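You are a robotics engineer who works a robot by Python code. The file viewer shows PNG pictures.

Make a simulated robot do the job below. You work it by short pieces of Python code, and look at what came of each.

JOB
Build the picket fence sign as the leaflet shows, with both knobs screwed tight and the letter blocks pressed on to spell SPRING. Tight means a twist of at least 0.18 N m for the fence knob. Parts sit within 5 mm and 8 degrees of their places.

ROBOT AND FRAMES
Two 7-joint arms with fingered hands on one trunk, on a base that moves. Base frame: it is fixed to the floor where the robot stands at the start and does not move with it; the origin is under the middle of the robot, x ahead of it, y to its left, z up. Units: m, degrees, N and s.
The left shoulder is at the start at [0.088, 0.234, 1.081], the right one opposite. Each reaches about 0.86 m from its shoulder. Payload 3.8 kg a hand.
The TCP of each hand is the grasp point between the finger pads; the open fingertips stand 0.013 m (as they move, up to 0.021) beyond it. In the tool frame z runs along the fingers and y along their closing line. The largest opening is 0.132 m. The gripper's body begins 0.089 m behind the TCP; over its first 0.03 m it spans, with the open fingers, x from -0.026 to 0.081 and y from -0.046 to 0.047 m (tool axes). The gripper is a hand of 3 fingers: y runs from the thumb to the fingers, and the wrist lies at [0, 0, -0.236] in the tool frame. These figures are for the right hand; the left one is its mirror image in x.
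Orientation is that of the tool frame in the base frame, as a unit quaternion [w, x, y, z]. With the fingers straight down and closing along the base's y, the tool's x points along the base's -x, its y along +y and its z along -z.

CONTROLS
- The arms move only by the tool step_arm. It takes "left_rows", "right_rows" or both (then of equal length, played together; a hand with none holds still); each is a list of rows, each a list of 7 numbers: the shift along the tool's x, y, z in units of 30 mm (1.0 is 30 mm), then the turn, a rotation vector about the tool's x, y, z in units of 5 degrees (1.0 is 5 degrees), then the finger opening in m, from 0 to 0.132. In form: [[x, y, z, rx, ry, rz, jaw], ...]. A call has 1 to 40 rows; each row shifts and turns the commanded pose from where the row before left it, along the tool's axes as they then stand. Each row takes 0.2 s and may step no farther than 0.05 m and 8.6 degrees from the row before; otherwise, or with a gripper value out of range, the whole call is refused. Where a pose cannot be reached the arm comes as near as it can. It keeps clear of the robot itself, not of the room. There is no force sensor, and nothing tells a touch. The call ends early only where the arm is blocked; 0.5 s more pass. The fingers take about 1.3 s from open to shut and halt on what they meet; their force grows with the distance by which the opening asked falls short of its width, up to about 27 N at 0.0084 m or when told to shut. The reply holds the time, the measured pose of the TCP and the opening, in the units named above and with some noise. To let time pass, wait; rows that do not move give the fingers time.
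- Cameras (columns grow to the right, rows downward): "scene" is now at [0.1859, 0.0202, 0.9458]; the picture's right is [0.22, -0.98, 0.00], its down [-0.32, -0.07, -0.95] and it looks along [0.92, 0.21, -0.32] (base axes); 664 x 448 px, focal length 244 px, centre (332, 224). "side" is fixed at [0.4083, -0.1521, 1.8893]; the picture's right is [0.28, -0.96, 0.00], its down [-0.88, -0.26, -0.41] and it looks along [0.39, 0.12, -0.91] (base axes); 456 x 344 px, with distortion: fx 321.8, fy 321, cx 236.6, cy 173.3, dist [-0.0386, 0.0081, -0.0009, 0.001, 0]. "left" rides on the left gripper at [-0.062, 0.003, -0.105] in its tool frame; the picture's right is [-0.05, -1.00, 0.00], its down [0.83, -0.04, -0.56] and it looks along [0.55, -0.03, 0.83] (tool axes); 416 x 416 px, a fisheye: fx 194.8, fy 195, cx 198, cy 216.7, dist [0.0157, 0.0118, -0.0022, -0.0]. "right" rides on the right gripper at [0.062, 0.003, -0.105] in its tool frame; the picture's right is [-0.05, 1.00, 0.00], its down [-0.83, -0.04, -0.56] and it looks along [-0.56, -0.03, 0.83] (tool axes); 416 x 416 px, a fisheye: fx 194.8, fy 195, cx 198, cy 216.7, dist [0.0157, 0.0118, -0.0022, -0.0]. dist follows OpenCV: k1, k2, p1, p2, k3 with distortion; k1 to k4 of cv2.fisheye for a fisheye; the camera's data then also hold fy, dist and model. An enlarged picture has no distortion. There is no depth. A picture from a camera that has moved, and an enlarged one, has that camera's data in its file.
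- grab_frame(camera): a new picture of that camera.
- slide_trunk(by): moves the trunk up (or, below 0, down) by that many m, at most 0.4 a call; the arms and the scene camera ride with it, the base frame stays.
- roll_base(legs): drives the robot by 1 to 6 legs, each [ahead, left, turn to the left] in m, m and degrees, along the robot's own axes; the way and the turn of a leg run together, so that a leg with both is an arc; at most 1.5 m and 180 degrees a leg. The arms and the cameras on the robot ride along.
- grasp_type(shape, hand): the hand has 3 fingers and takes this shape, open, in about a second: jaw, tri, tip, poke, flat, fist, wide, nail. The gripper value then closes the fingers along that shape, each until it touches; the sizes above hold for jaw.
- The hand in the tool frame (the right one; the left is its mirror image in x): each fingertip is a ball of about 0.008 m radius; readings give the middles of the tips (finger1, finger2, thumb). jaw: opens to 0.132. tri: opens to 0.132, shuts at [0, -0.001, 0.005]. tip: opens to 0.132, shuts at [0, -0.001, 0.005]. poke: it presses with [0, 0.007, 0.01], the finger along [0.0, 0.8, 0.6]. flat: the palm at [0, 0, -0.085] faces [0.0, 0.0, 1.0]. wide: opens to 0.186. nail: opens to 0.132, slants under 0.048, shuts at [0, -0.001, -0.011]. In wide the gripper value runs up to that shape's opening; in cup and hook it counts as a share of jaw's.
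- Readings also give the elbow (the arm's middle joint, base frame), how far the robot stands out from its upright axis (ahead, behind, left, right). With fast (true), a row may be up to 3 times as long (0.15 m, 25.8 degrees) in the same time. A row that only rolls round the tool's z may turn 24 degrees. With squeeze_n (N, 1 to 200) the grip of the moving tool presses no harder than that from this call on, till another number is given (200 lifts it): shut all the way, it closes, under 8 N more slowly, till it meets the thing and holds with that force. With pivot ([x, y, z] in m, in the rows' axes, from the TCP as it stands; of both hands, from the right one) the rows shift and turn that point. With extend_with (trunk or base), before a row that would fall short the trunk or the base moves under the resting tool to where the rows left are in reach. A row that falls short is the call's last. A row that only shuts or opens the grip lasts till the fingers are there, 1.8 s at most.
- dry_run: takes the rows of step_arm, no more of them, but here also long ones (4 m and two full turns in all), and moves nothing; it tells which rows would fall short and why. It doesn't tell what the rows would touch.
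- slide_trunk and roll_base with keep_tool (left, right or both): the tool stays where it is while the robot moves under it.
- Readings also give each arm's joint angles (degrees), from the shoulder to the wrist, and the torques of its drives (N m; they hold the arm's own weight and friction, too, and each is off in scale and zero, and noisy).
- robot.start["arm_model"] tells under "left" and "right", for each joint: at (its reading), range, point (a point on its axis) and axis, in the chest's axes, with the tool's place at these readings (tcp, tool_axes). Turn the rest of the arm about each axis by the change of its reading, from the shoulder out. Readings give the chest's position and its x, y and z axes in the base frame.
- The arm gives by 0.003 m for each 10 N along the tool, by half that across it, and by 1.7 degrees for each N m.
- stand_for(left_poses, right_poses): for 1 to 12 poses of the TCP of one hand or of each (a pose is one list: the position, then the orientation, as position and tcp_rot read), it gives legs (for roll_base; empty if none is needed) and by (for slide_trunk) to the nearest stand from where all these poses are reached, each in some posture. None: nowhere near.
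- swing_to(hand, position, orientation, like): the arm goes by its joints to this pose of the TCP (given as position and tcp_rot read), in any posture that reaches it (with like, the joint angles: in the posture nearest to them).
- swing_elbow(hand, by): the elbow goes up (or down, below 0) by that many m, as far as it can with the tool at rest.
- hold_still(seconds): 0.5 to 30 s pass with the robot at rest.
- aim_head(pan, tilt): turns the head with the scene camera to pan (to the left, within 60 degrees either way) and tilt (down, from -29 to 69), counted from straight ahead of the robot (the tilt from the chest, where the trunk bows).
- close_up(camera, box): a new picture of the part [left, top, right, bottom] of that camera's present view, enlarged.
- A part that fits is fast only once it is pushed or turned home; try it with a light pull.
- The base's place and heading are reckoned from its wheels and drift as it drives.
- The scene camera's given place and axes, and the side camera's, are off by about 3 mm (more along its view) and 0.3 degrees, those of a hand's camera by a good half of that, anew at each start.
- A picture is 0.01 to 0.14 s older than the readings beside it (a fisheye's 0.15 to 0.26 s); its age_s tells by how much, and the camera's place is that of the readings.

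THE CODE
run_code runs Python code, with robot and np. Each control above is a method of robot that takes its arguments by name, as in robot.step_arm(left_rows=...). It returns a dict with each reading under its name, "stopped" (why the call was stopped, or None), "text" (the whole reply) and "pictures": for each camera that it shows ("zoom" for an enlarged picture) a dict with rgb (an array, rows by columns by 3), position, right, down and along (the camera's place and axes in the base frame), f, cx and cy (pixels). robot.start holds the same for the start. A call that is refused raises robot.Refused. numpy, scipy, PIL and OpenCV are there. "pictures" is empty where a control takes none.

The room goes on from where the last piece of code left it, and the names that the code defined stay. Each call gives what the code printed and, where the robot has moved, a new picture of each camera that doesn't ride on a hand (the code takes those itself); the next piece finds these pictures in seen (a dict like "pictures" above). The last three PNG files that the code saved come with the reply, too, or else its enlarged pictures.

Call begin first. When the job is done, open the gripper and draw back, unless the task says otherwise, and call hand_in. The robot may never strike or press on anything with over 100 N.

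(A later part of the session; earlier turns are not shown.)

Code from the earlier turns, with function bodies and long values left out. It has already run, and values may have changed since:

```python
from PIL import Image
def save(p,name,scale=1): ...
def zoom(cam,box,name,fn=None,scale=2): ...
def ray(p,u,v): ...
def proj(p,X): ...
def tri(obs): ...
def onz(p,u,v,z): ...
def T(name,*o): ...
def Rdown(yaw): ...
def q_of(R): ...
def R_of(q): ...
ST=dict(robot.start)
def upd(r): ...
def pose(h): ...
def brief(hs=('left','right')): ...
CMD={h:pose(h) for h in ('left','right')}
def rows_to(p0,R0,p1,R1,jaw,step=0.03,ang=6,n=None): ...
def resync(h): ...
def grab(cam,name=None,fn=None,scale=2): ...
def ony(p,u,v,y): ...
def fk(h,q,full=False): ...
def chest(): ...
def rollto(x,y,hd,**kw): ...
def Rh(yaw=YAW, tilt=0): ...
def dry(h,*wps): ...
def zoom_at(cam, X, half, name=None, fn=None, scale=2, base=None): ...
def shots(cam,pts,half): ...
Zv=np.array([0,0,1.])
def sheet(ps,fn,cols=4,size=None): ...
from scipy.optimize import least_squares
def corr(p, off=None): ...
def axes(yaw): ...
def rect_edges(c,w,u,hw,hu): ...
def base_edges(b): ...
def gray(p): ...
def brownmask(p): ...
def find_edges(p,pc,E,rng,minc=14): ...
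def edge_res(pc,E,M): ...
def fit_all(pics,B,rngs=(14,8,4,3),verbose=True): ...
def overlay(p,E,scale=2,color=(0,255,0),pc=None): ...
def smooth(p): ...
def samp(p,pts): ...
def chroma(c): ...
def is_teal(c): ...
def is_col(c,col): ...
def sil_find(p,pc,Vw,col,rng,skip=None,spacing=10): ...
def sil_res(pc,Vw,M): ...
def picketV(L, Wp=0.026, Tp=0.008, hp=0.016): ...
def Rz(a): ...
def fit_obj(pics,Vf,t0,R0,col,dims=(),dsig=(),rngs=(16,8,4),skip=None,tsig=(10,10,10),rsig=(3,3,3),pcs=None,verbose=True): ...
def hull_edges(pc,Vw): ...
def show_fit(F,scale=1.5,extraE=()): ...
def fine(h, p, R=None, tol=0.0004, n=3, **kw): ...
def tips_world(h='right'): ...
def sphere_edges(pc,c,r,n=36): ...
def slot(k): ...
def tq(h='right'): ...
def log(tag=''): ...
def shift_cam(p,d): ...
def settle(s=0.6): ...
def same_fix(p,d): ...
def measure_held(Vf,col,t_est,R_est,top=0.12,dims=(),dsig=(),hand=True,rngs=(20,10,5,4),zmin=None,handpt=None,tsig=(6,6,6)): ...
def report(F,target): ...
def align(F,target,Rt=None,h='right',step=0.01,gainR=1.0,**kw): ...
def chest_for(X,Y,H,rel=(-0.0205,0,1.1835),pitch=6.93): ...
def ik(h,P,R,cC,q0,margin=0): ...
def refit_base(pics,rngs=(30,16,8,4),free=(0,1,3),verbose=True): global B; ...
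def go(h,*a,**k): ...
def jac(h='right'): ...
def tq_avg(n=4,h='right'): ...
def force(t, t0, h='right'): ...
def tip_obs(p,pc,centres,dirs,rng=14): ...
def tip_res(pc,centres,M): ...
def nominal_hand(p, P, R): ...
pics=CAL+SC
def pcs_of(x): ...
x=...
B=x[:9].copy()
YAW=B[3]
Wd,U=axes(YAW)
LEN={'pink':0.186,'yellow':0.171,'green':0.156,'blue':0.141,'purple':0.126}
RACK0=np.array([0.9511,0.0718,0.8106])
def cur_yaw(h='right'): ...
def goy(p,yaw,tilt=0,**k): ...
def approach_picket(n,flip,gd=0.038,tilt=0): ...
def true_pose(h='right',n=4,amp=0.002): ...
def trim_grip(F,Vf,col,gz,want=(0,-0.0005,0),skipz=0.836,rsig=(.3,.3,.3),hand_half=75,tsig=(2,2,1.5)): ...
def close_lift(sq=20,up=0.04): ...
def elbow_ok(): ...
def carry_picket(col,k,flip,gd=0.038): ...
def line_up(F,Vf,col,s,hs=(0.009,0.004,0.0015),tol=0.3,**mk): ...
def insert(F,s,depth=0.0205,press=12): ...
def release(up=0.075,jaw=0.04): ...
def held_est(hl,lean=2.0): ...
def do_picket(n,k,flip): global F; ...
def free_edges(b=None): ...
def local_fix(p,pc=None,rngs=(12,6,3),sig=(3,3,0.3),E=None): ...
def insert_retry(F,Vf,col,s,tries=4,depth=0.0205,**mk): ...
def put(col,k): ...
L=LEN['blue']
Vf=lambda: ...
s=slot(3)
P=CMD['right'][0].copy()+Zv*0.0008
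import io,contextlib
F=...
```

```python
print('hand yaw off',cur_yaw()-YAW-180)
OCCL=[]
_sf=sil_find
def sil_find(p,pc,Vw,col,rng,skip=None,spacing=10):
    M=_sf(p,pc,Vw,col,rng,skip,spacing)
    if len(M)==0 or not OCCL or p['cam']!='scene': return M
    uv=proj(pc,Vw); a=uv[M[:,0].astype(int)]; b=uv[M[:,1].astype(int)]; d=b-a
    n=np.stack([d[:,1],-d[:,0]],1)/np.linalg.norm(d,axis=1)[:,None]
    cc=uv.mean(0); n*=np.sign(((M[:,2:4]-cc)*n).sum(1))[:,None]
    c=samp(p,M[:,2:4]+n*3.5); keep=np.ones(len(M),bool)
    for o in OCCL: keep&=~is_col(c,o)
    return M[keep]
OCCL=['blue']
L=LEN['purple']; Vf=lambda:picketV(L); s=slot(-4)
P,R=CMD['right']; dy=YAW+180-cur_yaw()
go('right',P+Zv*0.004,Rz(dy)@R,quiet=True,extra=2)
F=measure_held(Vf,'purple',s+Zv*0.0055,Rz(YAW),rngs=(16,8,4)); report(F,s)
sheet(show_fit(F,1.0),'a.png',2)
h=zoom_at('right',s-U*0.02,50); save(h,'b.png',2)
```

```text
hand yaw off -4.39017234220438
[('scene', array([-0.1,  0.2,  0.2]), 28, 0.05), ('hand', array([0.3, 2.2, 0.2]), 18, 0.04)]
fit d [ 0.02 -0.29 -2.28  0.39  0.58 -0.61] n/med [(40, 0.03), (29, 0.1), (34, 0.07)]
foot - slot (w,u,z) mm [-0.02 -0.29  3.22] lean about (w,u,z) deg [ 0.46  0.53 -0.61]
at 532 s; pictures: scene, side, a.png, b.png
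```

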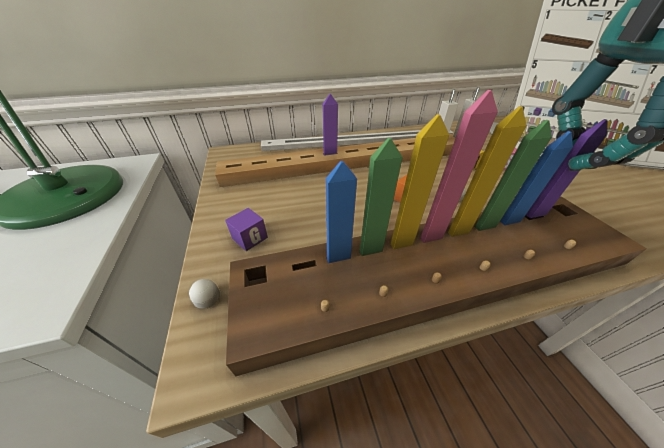

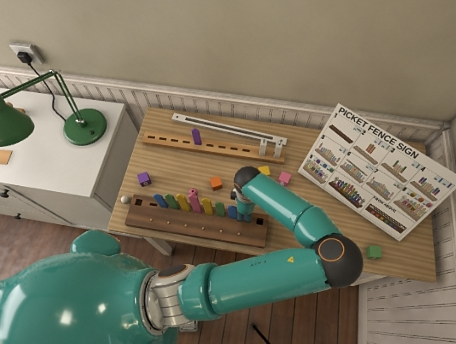

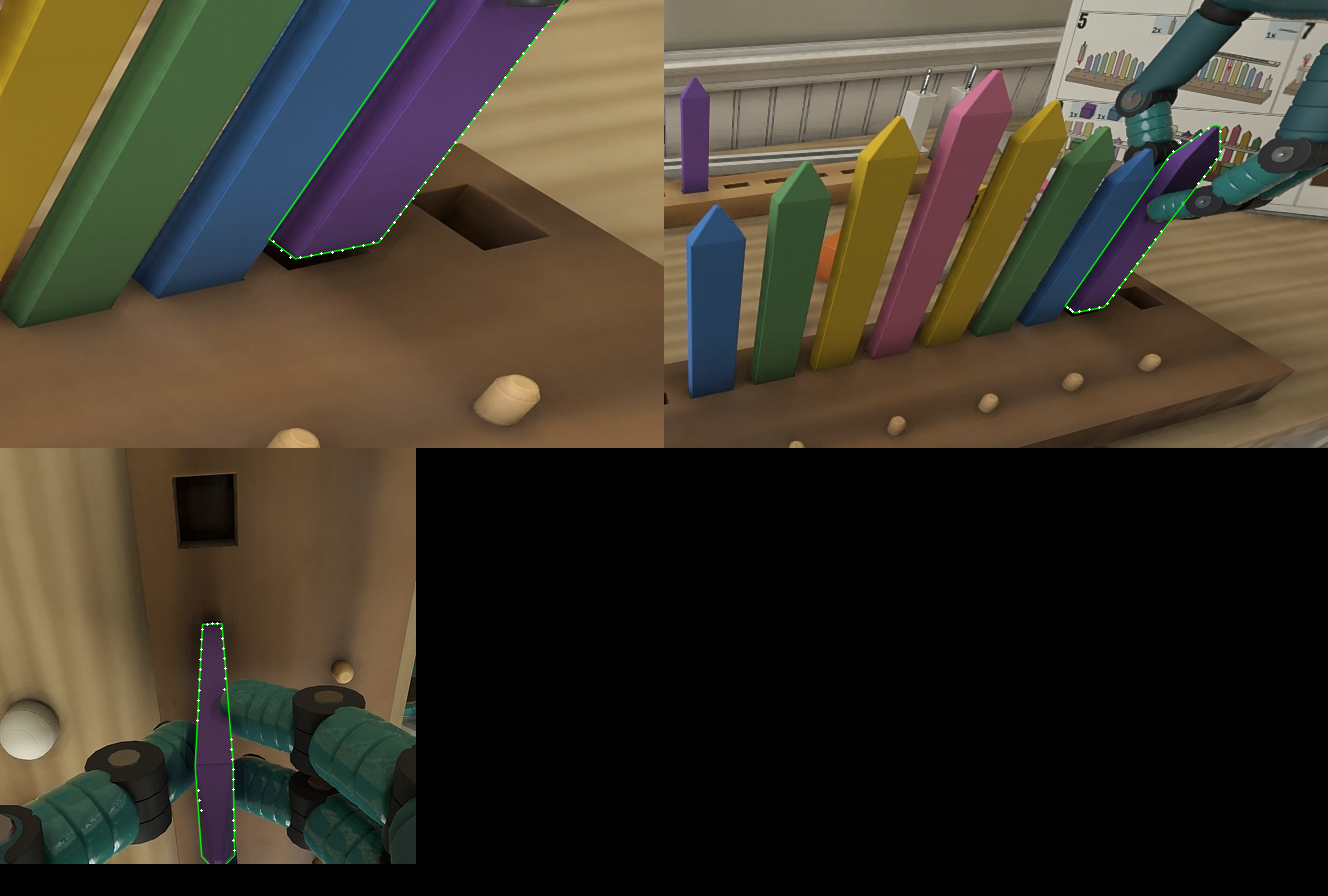

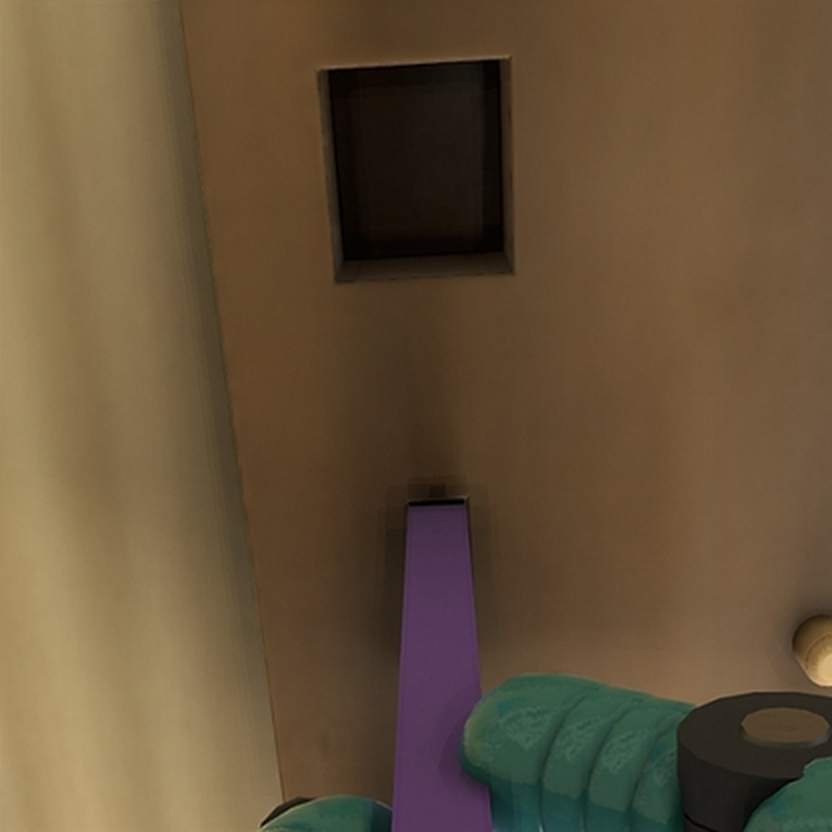

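```python
Rn=align(F,s+Zv*0.0015,gainR=0.7)
F=measure_held(Vf,'purple',s+Zv*0.0015,Rn,rngs=(10,5,4)); report(F,s)
if put('purple',-4):
    OCCL=[]
    F=do_picket('p1',4,0)
```

```text
[('scene', array([-0.1,  0.2,  0.2]), 27, 0.06), ('hand', array([-0.5,  1.6,  0.6]), 17, 0.05)]
fit d [ 0.32 -0.07  0.18  0.29 -0.04  0.22] n/med [(40, 0.05), (27, 0.19), (35, 0.09)]
foot - slot (w,u,z) mm [ 0.3  -0.11  1.68] lean about (w,u,z) deg [0.42 0.08 0.03]
entry force [-0.   0.   0.5]
depth 10.0 force [0.  0.  0.2]
depth 17.0 force [-0.3  0.   1. ]
depth 22.5 force [-0.2 -0.3 -2.1]
depth 25.5 force [ 0.2  0.6 -7.8]
depth 28.5 force [  0.3   0.3 -13.7]
fit d [-0.13  1.07  0.25 -0.01 -0.12 -0.04] n/med [(19, 0.24), (40, 0.09)]
grip at [0.9389 0.1635 0.896 ] foot [0.939  0.1635 0.809 ]
fit d [-1.69  0.12  0.52 -0.    0.06  0.02] n/med [(49, 0.05), (24, 0.09)]
picket in tool frame (meas) [ 1.2 -1.2  0.2] (cmd) [ 0.3 -2.3 -0.5] [73.8, 47.2, -58.2, 65.0, 78.1, -90.1, 45.2]
fit d [ 0.08 -0.15 -0.96 -0.14  0.08  0.04] n/med [(47, 0.05), (24, 0.1)]
true-cmd [-1.9 -0.6  0.6] grip error in tool frame [0.7 0.4 1.1]
shut at 0.0069 [[0.0118, 0.0098, 0.0039], [-0.0118, 0.0097, 0.0049], [0.0005, -0.0098, 0.0025]]
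pull force [-0.1  0.2 -0.2]
[('scene', array([0., 0., 0.]), 44, 0.05), ('hand', array([ 0.2, -1.6,  0.9]), 29, 0.08)]
fit d [-1.78 -0.03  2.73  0.12  0.31 -1.72] n/med [(60, 0.11), (35, 0.21), (35, 0.15)]
foot - slot (w,u,z) mm [-0.81  0.2  20.78] lean about (w,u,z) deg [ 0.19  2.29 -1.72]
[('scene', array([ 0.1,  0. , -0.1]), 36, 0.04), ('hand', array([-0.4, -1. ,  0.3]), 26, 0.08)]
fit d [-0.42  0.47 -0.05  0.15 -0.12  0.95] n/med [(62, 0.15), (28, 0.32), (34, 0.1)]
foot - slot (w,u,z) mm [-0.35  0.52  8.95] lean about (w,u,z) deg [ 0.13 -0.14  0.95]
[('scene', array([-0.1, -0.1,  0.2]), 35, 0.05), ('hand', array([-0.9, -0.8,  0.5]), 32, 0.09)]
fit d [ 0.71  0.26  0.01  0.17 -0.2  -0.68] n/med [(59, 0.11), (31, 0.25), (35, 0.13)]
foot - slot (w,u,z) mm [0.74 0.17 4.01] lean about (w,u,z) deg [ 0.14 -0.22 -0.68]
[('scene', array([-0.1, -0.1,  0.2]), 33, 0.06), ('hand', array([ 1.7, -2.2,  2.3]), 26, 0.1)]
fit d [-0.48  0.32  0.73 -0.06  0.17  0.41] n/med [(59, 0.13), (30, 0.29), (36, 0.11)]
foot - slot (w,u,z) mm [-0.44  0.38  2.23] lean about (w,u,z) deg [ 0.1  -0.05 -0.26]
at 582 s; pictures: scene, side, a.png
```

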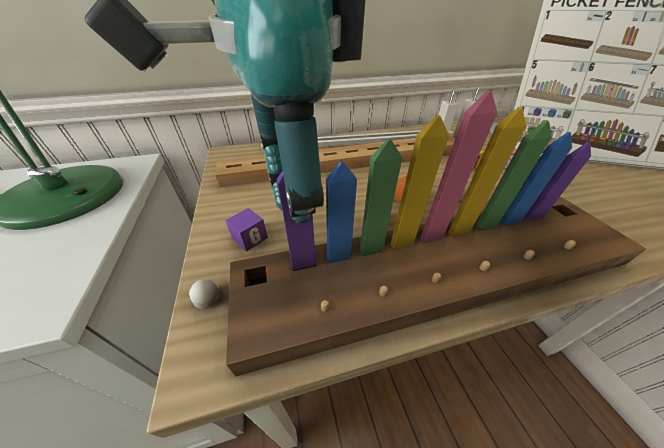

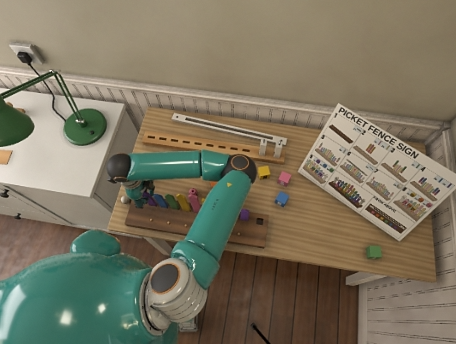

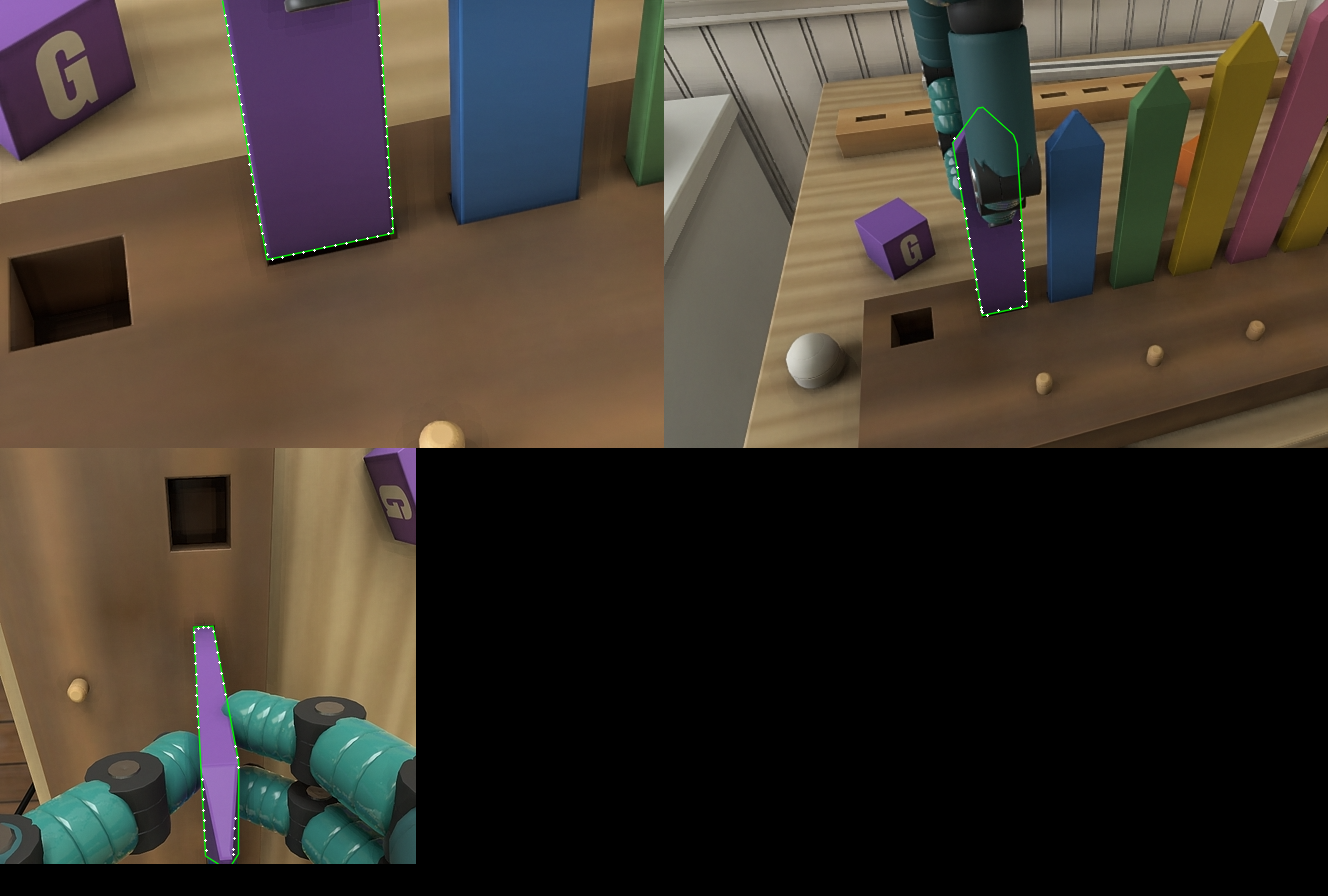

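```python
if put('purple',4):
    P=CMD['right'][0]; go('right',[P[0],P[1],1.03],quiet=True)
    goy([0.80,0.2,1.03],YAW); goy([0.90,-0.06,1.0],YAW+60); settle()
    PP=[RACK0+U*(-0.0457*2-0.0597)+Zv*0.06,RACK0+U*(-0.0457*2-0.0597-0.0548)+Zv*0.06]
    print(PP)
    hp=shots('right',[(PP[0]+PP[1])/2],60)[0]; sp=shots('scene',[(PP[0]+PP[1])/2],55)[0]
    save(hp,'a.png',2.5); save(sp,'b.png',2); grab('right',fn='c.png')
```

```text
entry force [ 0.  -0.2  0.7]
depth 10.0 force [-0.1 -0.1 -0.4]
depth 17.0 force [ 0.2 -0.   0.3]
depth 22.5 force [ 0.3 -0.6 -4.7]
depth 25.5 force [-0.3 -0.3 -9.6]
depth 28.5 force [ -0.6   1.3 -15.4]
[array([ 0.9708, -0.078 ,  0.8687]), array([ 0.978 , -0.1323,  0.8687])]
at 601 s; pictures: scene, side, a.png, b.png, c.png
```

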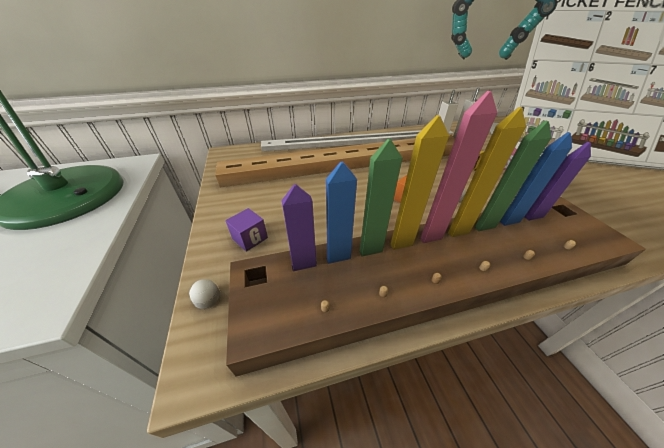

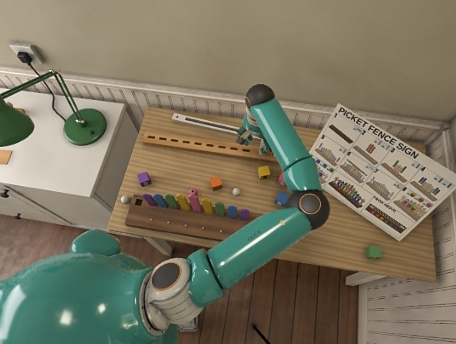

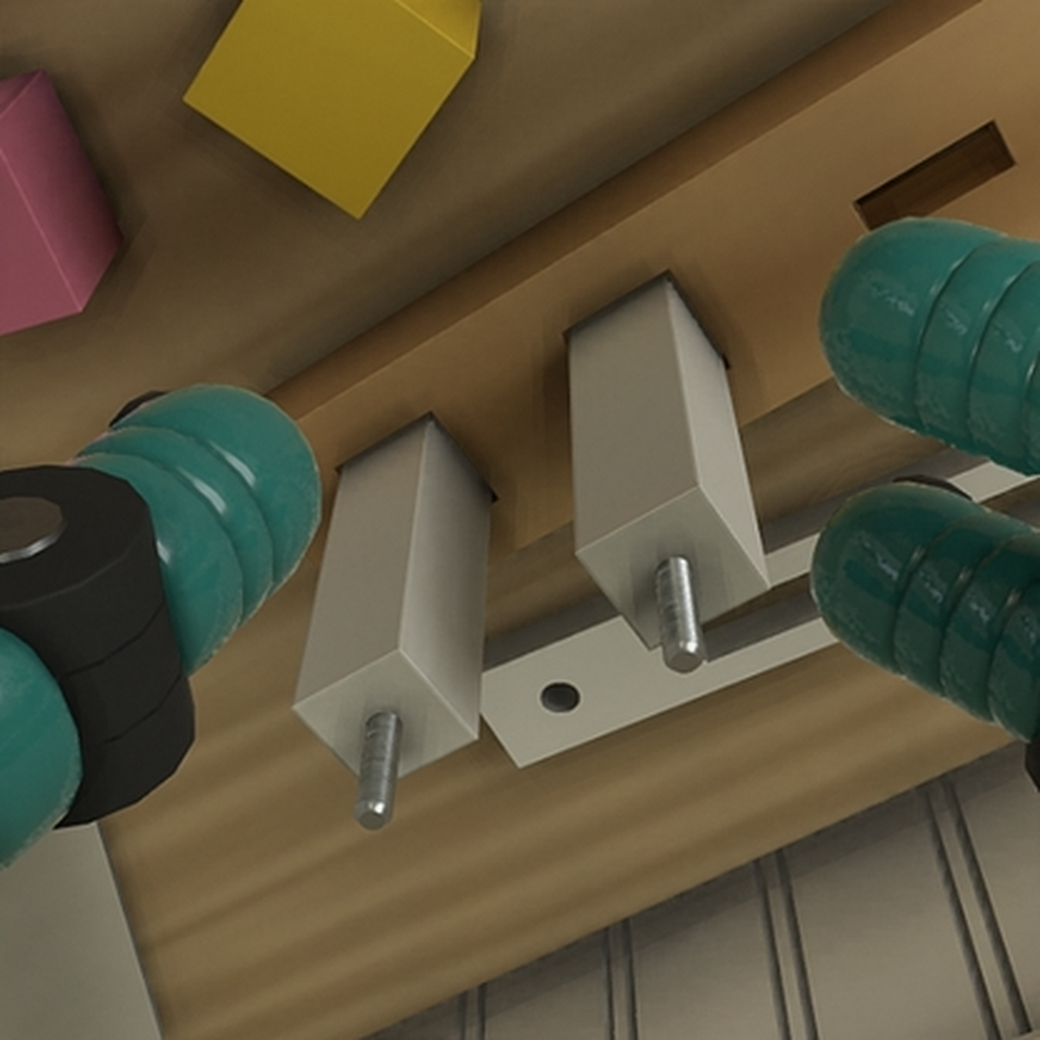

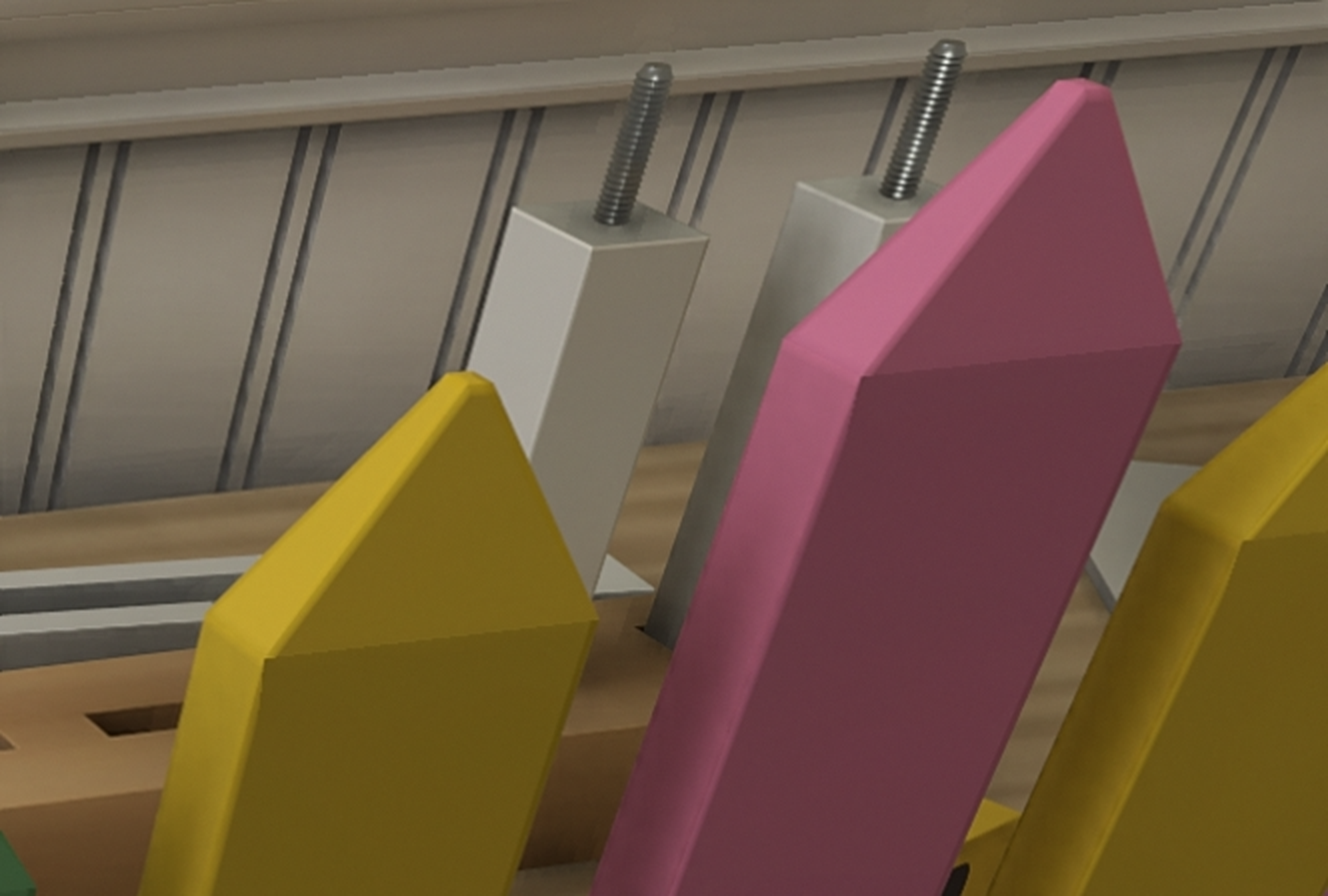

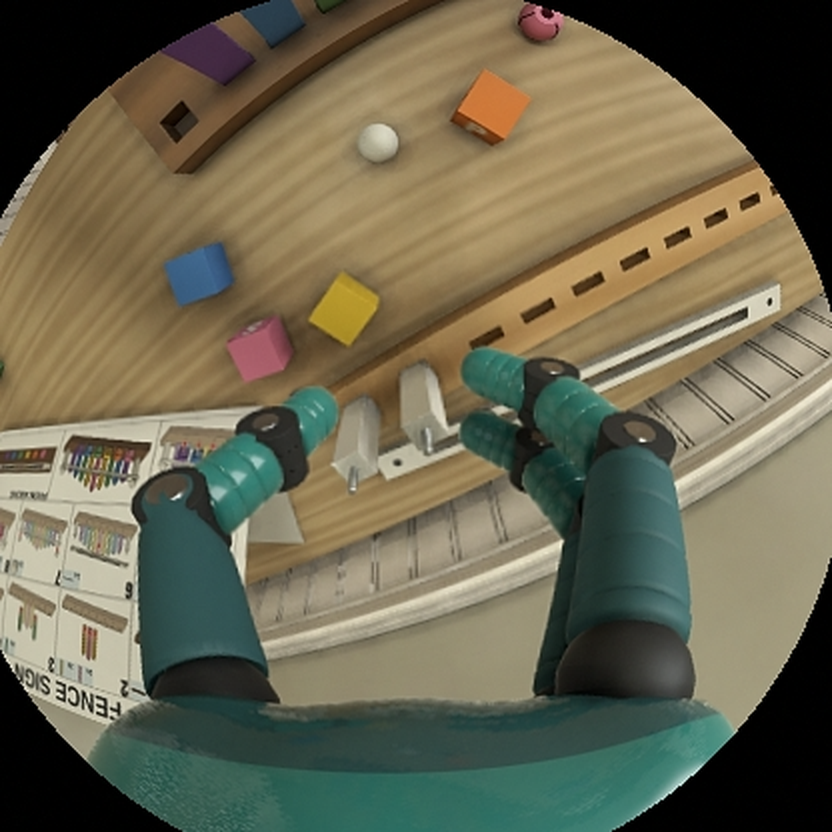

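```python
hc,sc=corr(hp),corr(sp)
def T2(n,a,b):
    X,e=tri([(hc,a[0]/2.5,a[1]/2.5),(sc,b[0]/2,b[1]/2)]); print(n,X,e); return X
c1=T2('FL',(700,485),(591,248)); c2=T2('BL',(768,585),(512,207)); c3=T2('FR',(576,553),(708,235)); bt=T2('bolt1',(685,660),(655,68))
T2('BL2',(478,738),(797,184)); bt2=T2('bolt2',(373,816),(948,46))
print(np.linalg.norm(c1-c2),np.linalg.norm(c1-c3),(c2+c3)/2)
def boxV(a,b,h): return np.array([[sx*a/2,sy*b/2,z] for z in(0,h) for sx in(-1,1) for sy in(-1,1)])
for uv in [(560,696),(521,768),(478,712)]: print('rail',onz(hc,uv[0]/2.5,uv[1]/2.5,0.812))
```

```text
FL [ 0.9588 -0.0694  0.9029] [0.0, 0.0]
BL [ 0.98   -0.0667  0.903 ] [0.0002, 0.0002]
FR [ 0.9616 -0.091   0.9032] [0.0002, 0.0002]
bolt1 [ 0.9713 -0.0789  0.9255] [0.0001, 0.0001]
BL2 [ 0.9881 -0.1215  0.9026] [0.0001, 0.0001]
bolt2 [ 0.9783 -0.1333  0.9254] [0.0002, 0.0002]
0.021433921067038494 0.02172875782684564 [ 0.9708 -0.0788  0.9031]
rail [ 1.0514 -0.1354  0.812 ]
rail [ 1.0675 -0.1536  0.812 ]
rail [ 1.0473 -0.155   0.812 ]
at 601 s; pictures: none, as the robot has not moved
```

```python
PW=0.0217; PL=0.094
postV=lambda:boxV(PW,PW,PL)
POST={1:np.array([0.9708,-0.0788,0.809]),2:np.array([0.9782,-0.1334,0.809])}
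def approach_post(i):
    G=POST[i]+Zv*(PL-0.013)
    goy(G+Zv*0.09-Wd*0.04,YAW,jaw=0.05); goy(G+Zv*0.06,YAW); goy(G,YAW,step=0.015)
    P,R=true_pose(); a=shots('right',[G-Zv*0.01],75)
    F=fit_obj([nominal_hand(a[0],P,R)],postV,POST[i],Rz(YAW),'white',rngs=(16,8,4),skip=lambda X:X[2]<0.836,tsig=(3,3,0.1),rsig=(.2,.2,1.5))
    G=F['t']+Zv*(PL-0.013); e=R.T@(G-P)-np.array([0,-0.0005,0]); print('true-cmd',((P-CMD['right'][0])*1000).round(1),'grip error',(e*1000).round(1),ST['right_joint angles'])
    if np.abs(e).max()>0.006: raise RuntimeError('odd fit')
    T_=CMD['right'][0]+R@e; go('right',T_+Zv*0.003,quiet=True,extra=2); go('right',T_,quiet=True,extra=2); settle()
    return F
F=approach_post(1)
sheet(show_fit(F,1.5)+[Image.fromarray(shots('right',[POST[1]+Zv*0.07],75)[0]['rgb']).resize((624,624))],'a.png',2)
```

```text
fit d [-1.69 -0.24  0.03  0.03 -0.06 -0.15] n/med [(37, 0.06)]
true-cmd [-1.  -1.7  0. ] grip error [ 1.6  0.  -0. ] [63.7, 70.8, -58.3, 62.2, 88.6, -83.2, 18.7]
at 611 s; pictures: scene, side, a.png
```

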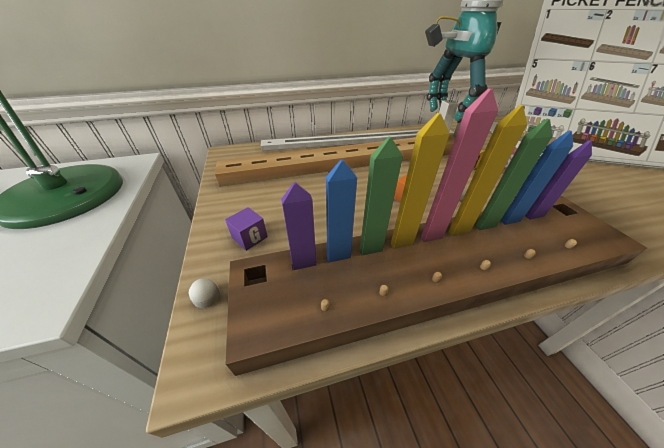

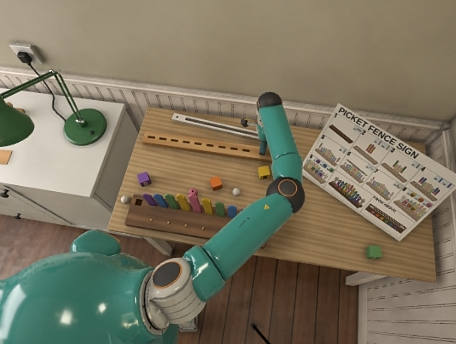

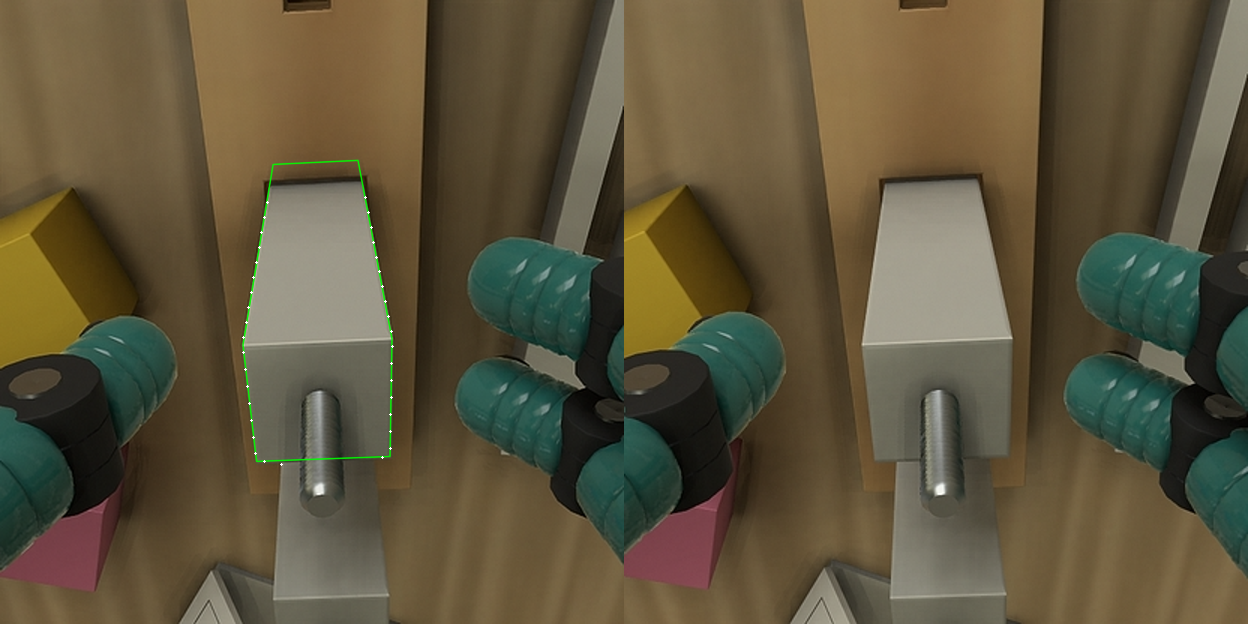

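```python
def hole(sg): w,u=axes(B[3]); return B[:3]/1000+u*sg*B[7]/1000
def carry_post(sg):
    flip=sg<0; hl=PL-0.013; zt=B[2]/1000+0.055+hl; P=CMD['right'][0]; yaw=YAW+180*flip; s=hole(sg)
    goy([P[0],P[1],zt],YAW,step=0.02)
    m1=P-Wd*0.13; m1[2]=zt; m2=s+Wd*0.09; m2[2]=zt
    goy(m1,YAW,step=0.025)
    if flip: goy(m1,yaw)
    goy(m2,yaw,step=0.025); elbow_ok()
    t=s.copy(); t[2]=zt; goy(t,yaw,step=0.02); goy(t-Zv*0.037,yaw,step=0.015); settle(1.5)
    te,Re=held_est(hl,1.0)
    F=measure_held(postV,'white',te,Re,rngs=(40,20,10,5,4),top=0.09); report(F,s)
    return F
close_lift()
F=carry_post(1)
sheet(show_fit(F,1.0),'a.png',2)
```

```text
shut at 0.0203 [[0.0123, 0.0137, 0.0063], [-0.012, 0.0151, 0.0044], [0.0, -0.0221, 0.004]]
pull force [-0.4 -0.  -0.1]
[('scene', array([ 0.1,  0. , -0.1]), 16, 0.04), ('hand', array([-0.6, -2.7, -0.5]), 14, 0.03)]
fit d [-0.4  -2.54  3.12  0.79 -4.37  1.14] n/med [(63, 0.03), (29, 0.27), (33, 0.09)]
foot - slot (w,u,z) mm [-2.14 -2.47 21.13] lean about (w,u,z) deg [ 0.2  -3.44  1.14]
at 629 s; pictures: scene, side, a.png
```

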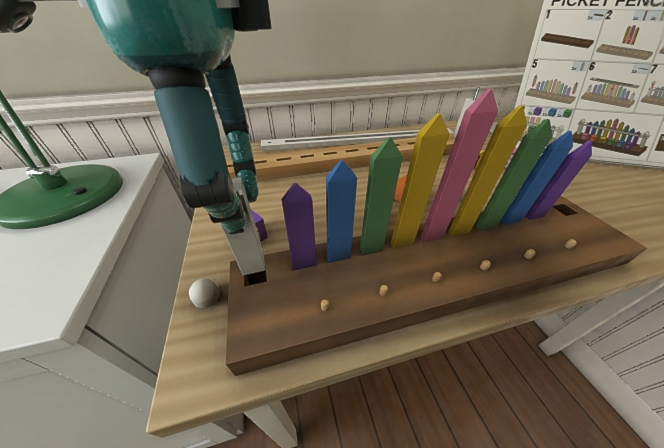

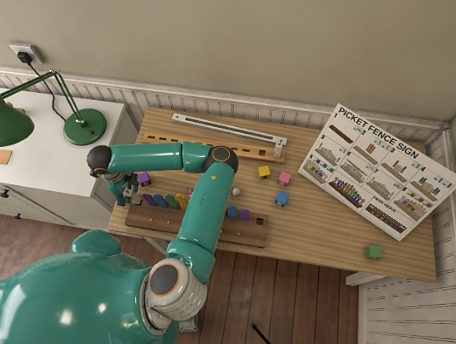

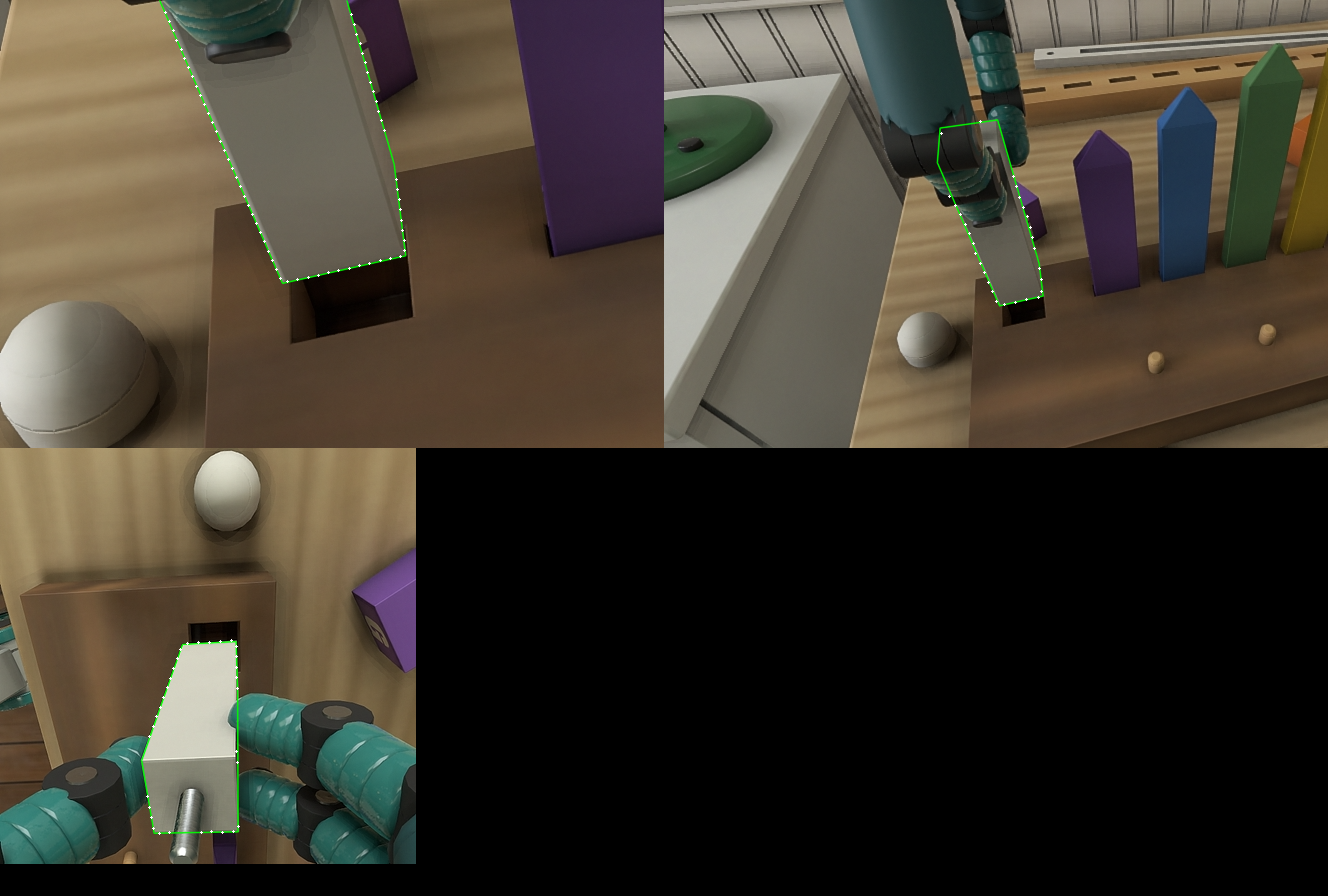

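```python
OUT=np.array([23.0,85.0,238.0])   # back, front, half length (mm)
def outline_edges(o=None,b=None,front=True,ends=True):
    o=OUT if o is None else o; b=B if b is None else b
    w,u=axes(b[3]); C=b[:3]/1000; E=[]; bk,fr,hl=o/1000
    us=np.linspace(-hl,hl,25)
    for a,c in zip(us[:-1],us[1:]):
        E.append((C+w*bk+u*a,C+w*bk+u*c,C+u*(a+c)/2))
        if front: E.append((C-w*fr+u*a,C-w*fr+u*c,C-w*0.05+u*(a+c)/2))
    if ends:
        ws=np.linspace(-fr,bk,6)
        for sg in(-1,1):
            for a,c in zip(ws[:-1],ws[1:]): E.append((C+u*sg*hl+w*a,C+u*sg*hl+w*c,C+u*sg*(hl-0.02)+w*(a+c)/2))
    return E
pc=F['pcs'][0]; print('BL corner',[(onz(pc,216,208,B[2]/1000)-slot(0))@v*1000 for v in(Wd,U)])
pc=F['pcs'][2]; print('BL,FL corner hand',[[(onz(pc,a,b-448,B[2]/1000)-slot(0))@v*1000 for v in(Wd,U)] for a,b in((276,581),(22,595))])
pcsC=pcs_of(x)
bb=x[:9]; o=OUT.copy()
for rng in(14,8,4):
    Ms=[find_edges(p,pc,outline_edges(o,bb,front=p['cam']=='right'),rng,minc=8) for p,pc in zip(pics,pcsC)]
    s_=least_squares(lambda o:np.concatenate([edge_res(pc,outline_edges(o,bb,front=p['cam']=='right'),M) for p,pc,M in zip(pics,pcsC,Ms)]),o,loss='cauchy',f_scale=0.2); o=s_.x
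    print(o,len(s_.fun),np.median(abs(s_.fun)))
OUT=o
sheet([overlay(p,outline_edges(),1,pc=pc) for p,pc in zip(F['pics'],F['pcs'])],'a.png',2)
```

```text
BL corner [np.float64(26.646359570359337), np.float64(237.6009003150139)]
BL,FL corner hand [[np.float64(26.631847215881397), np.float64(238.1602465375534)], [np.float64(-81.08772106477207), np.float64(238.09143094362284)]]
[ 26.866   82.1338 238.4289] 273 0.11396148326808933
[ 26.7478  82.161  238.4294] 494 0.08622758300996691
[ 26.7367  82.1717 238.459 ] 431 0.06916343718928182
at 629 s; pictures: a.png
```

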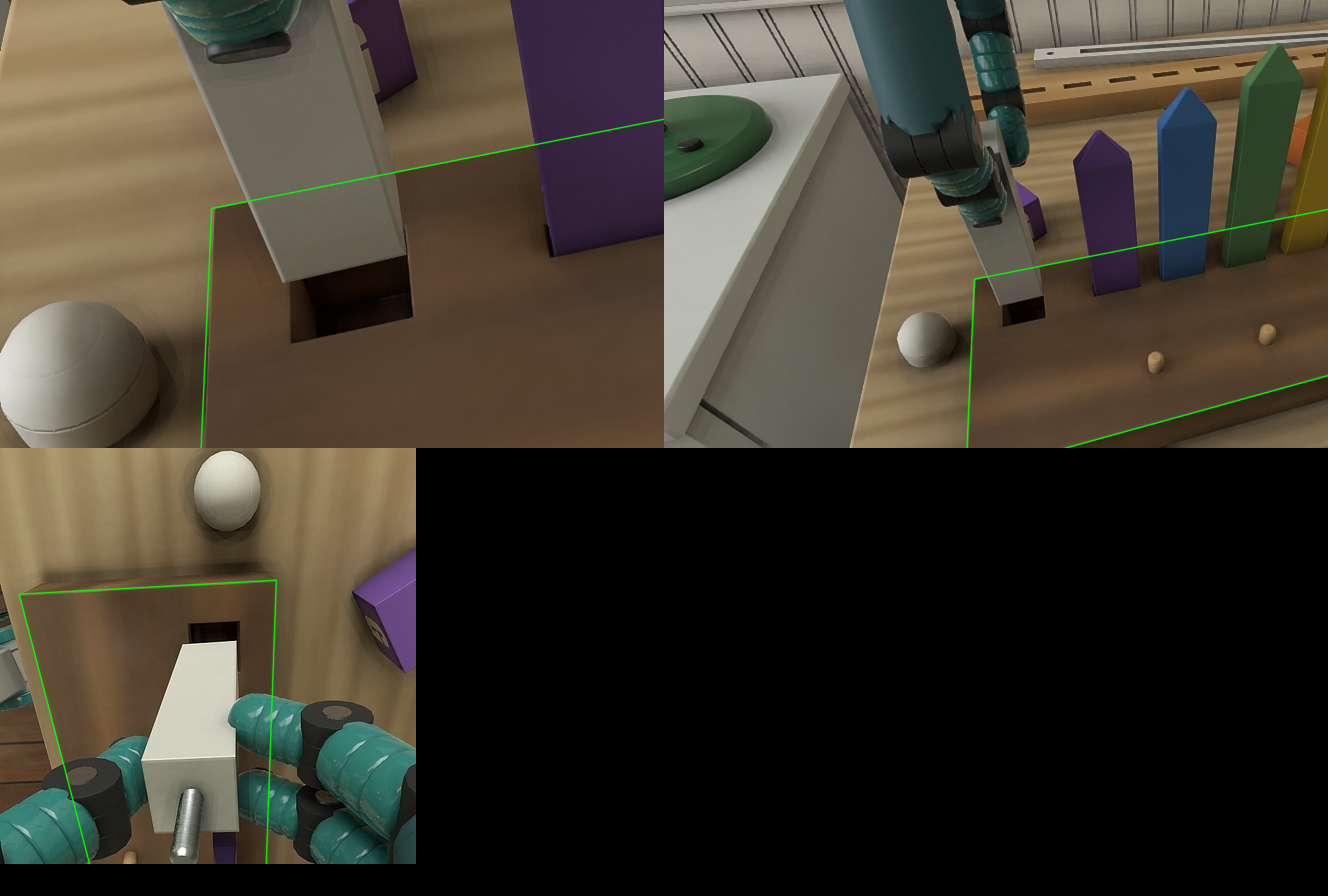

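```python
OUT[2]=237.8
def local_fix(p,pc=None,rngs=(12,6,3),sig=(3,3,0.3),E=None):
    pc=corr(p) if pc is None else pc; d=np.zeros(3)
    if E is None: E=free_edges()+outline_edges(front=p['cam']=='right',ends=False)
    if p['cam']=='scene': sig=(0.5,0.5,0.3); rngs=(6,4,3)
    for rng in rngs:
        M=find_edges(p,shift_cam(pc,d/1000),E,rng,minc=9)
        if len(M)<6: print('few edges',len(M)); return pc,d,0,9
        s=least_squares(lambda d:np.r_[edge_res(shift_cam(pc,d/1000),E,M),d/np.array(sig)*0.3],d,loss='cauchy' if rng<10 else 'soft_l1',f_scale=0.3); d=s.x
    return shift_cam(pc,d/1000),d,len(M),float(np.median(abs(s.fun)))
s=hole(1)
F=line_up(F,postV,'white',s,top=0.09)
sheet(show_fit(F,1.0,free_edges()),'a.png',2)
p=zoom_at('scene',s,45); h=zoom_at('right',s+U*0.013,35)
sheet([p,h],'b.png',2,660)
```

```text
[('scene', array([0.1, 0. , 0.1]), 23, 0.05), ('hand', array([-1.2, -2.4, -0.6]), 46, 0.03)]
fit d [-0.42 -0.15 -0.62 -0.27 -0.05 -0.  ] n/med [(66, 0.06), (28, 0.2), (33, 0.17)]
foot - slot (w,u,z) mm [-0.44 -0.09  8.38] lean about (w,u,z) deg [-0.28 -0.02 -0.  ]
[('scene', array([ 0.1, -0. ,  0.1]), 17, 0.05), ('hand', array([ 0.1, -2.3, -0.4]), 36, 0.04)]
fit d [ 0.34  0.56  0.65  0.19 -0.12  0.01] n/med [(65, 0.04), (29, 0.19), (34, 0.09)]
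foot - slot (w,u,z) mm [0.41 0.51 4.65] lean about (w,u,z) deg [ 0.17 -0.14  0.01]
[('scene', array([ 0.1, -0.1,  0.1]), 17, 0.05), ('hand', array([-0. , -1.2, -0.6]), 40, 0.02)]
fit d [ 0.19 -0.49  0.76  0.07 -0.06  0.15] n/med [(63, 0.06), (29, 0.23), (34, 0.18)]
foot - slot (w,u,z) mm [ 0.13 -0.51  2.26] lean about (w,u,z) deg [ 0.23 -0.21  0.17]
[('scene', array([ 0.1, -0.2,  0.1]), 17, 0.06), ('hand', array([-0.5, -2.7, -1.3]), 32, 0.02)]
fit d [-0.22  0.   -0.22 -0.1   0.06 -0.26] n/med [(61, 0.04), (28, 0.3), (33, 0.09)]
foot - slot (w,u,z) mm [-0.22  0.03  1.28] lean about (w,u,z) deg [ 0.14 -0.13 -0.1 ]
at 634 s; pictures: scene, side, a.png, b.png
```

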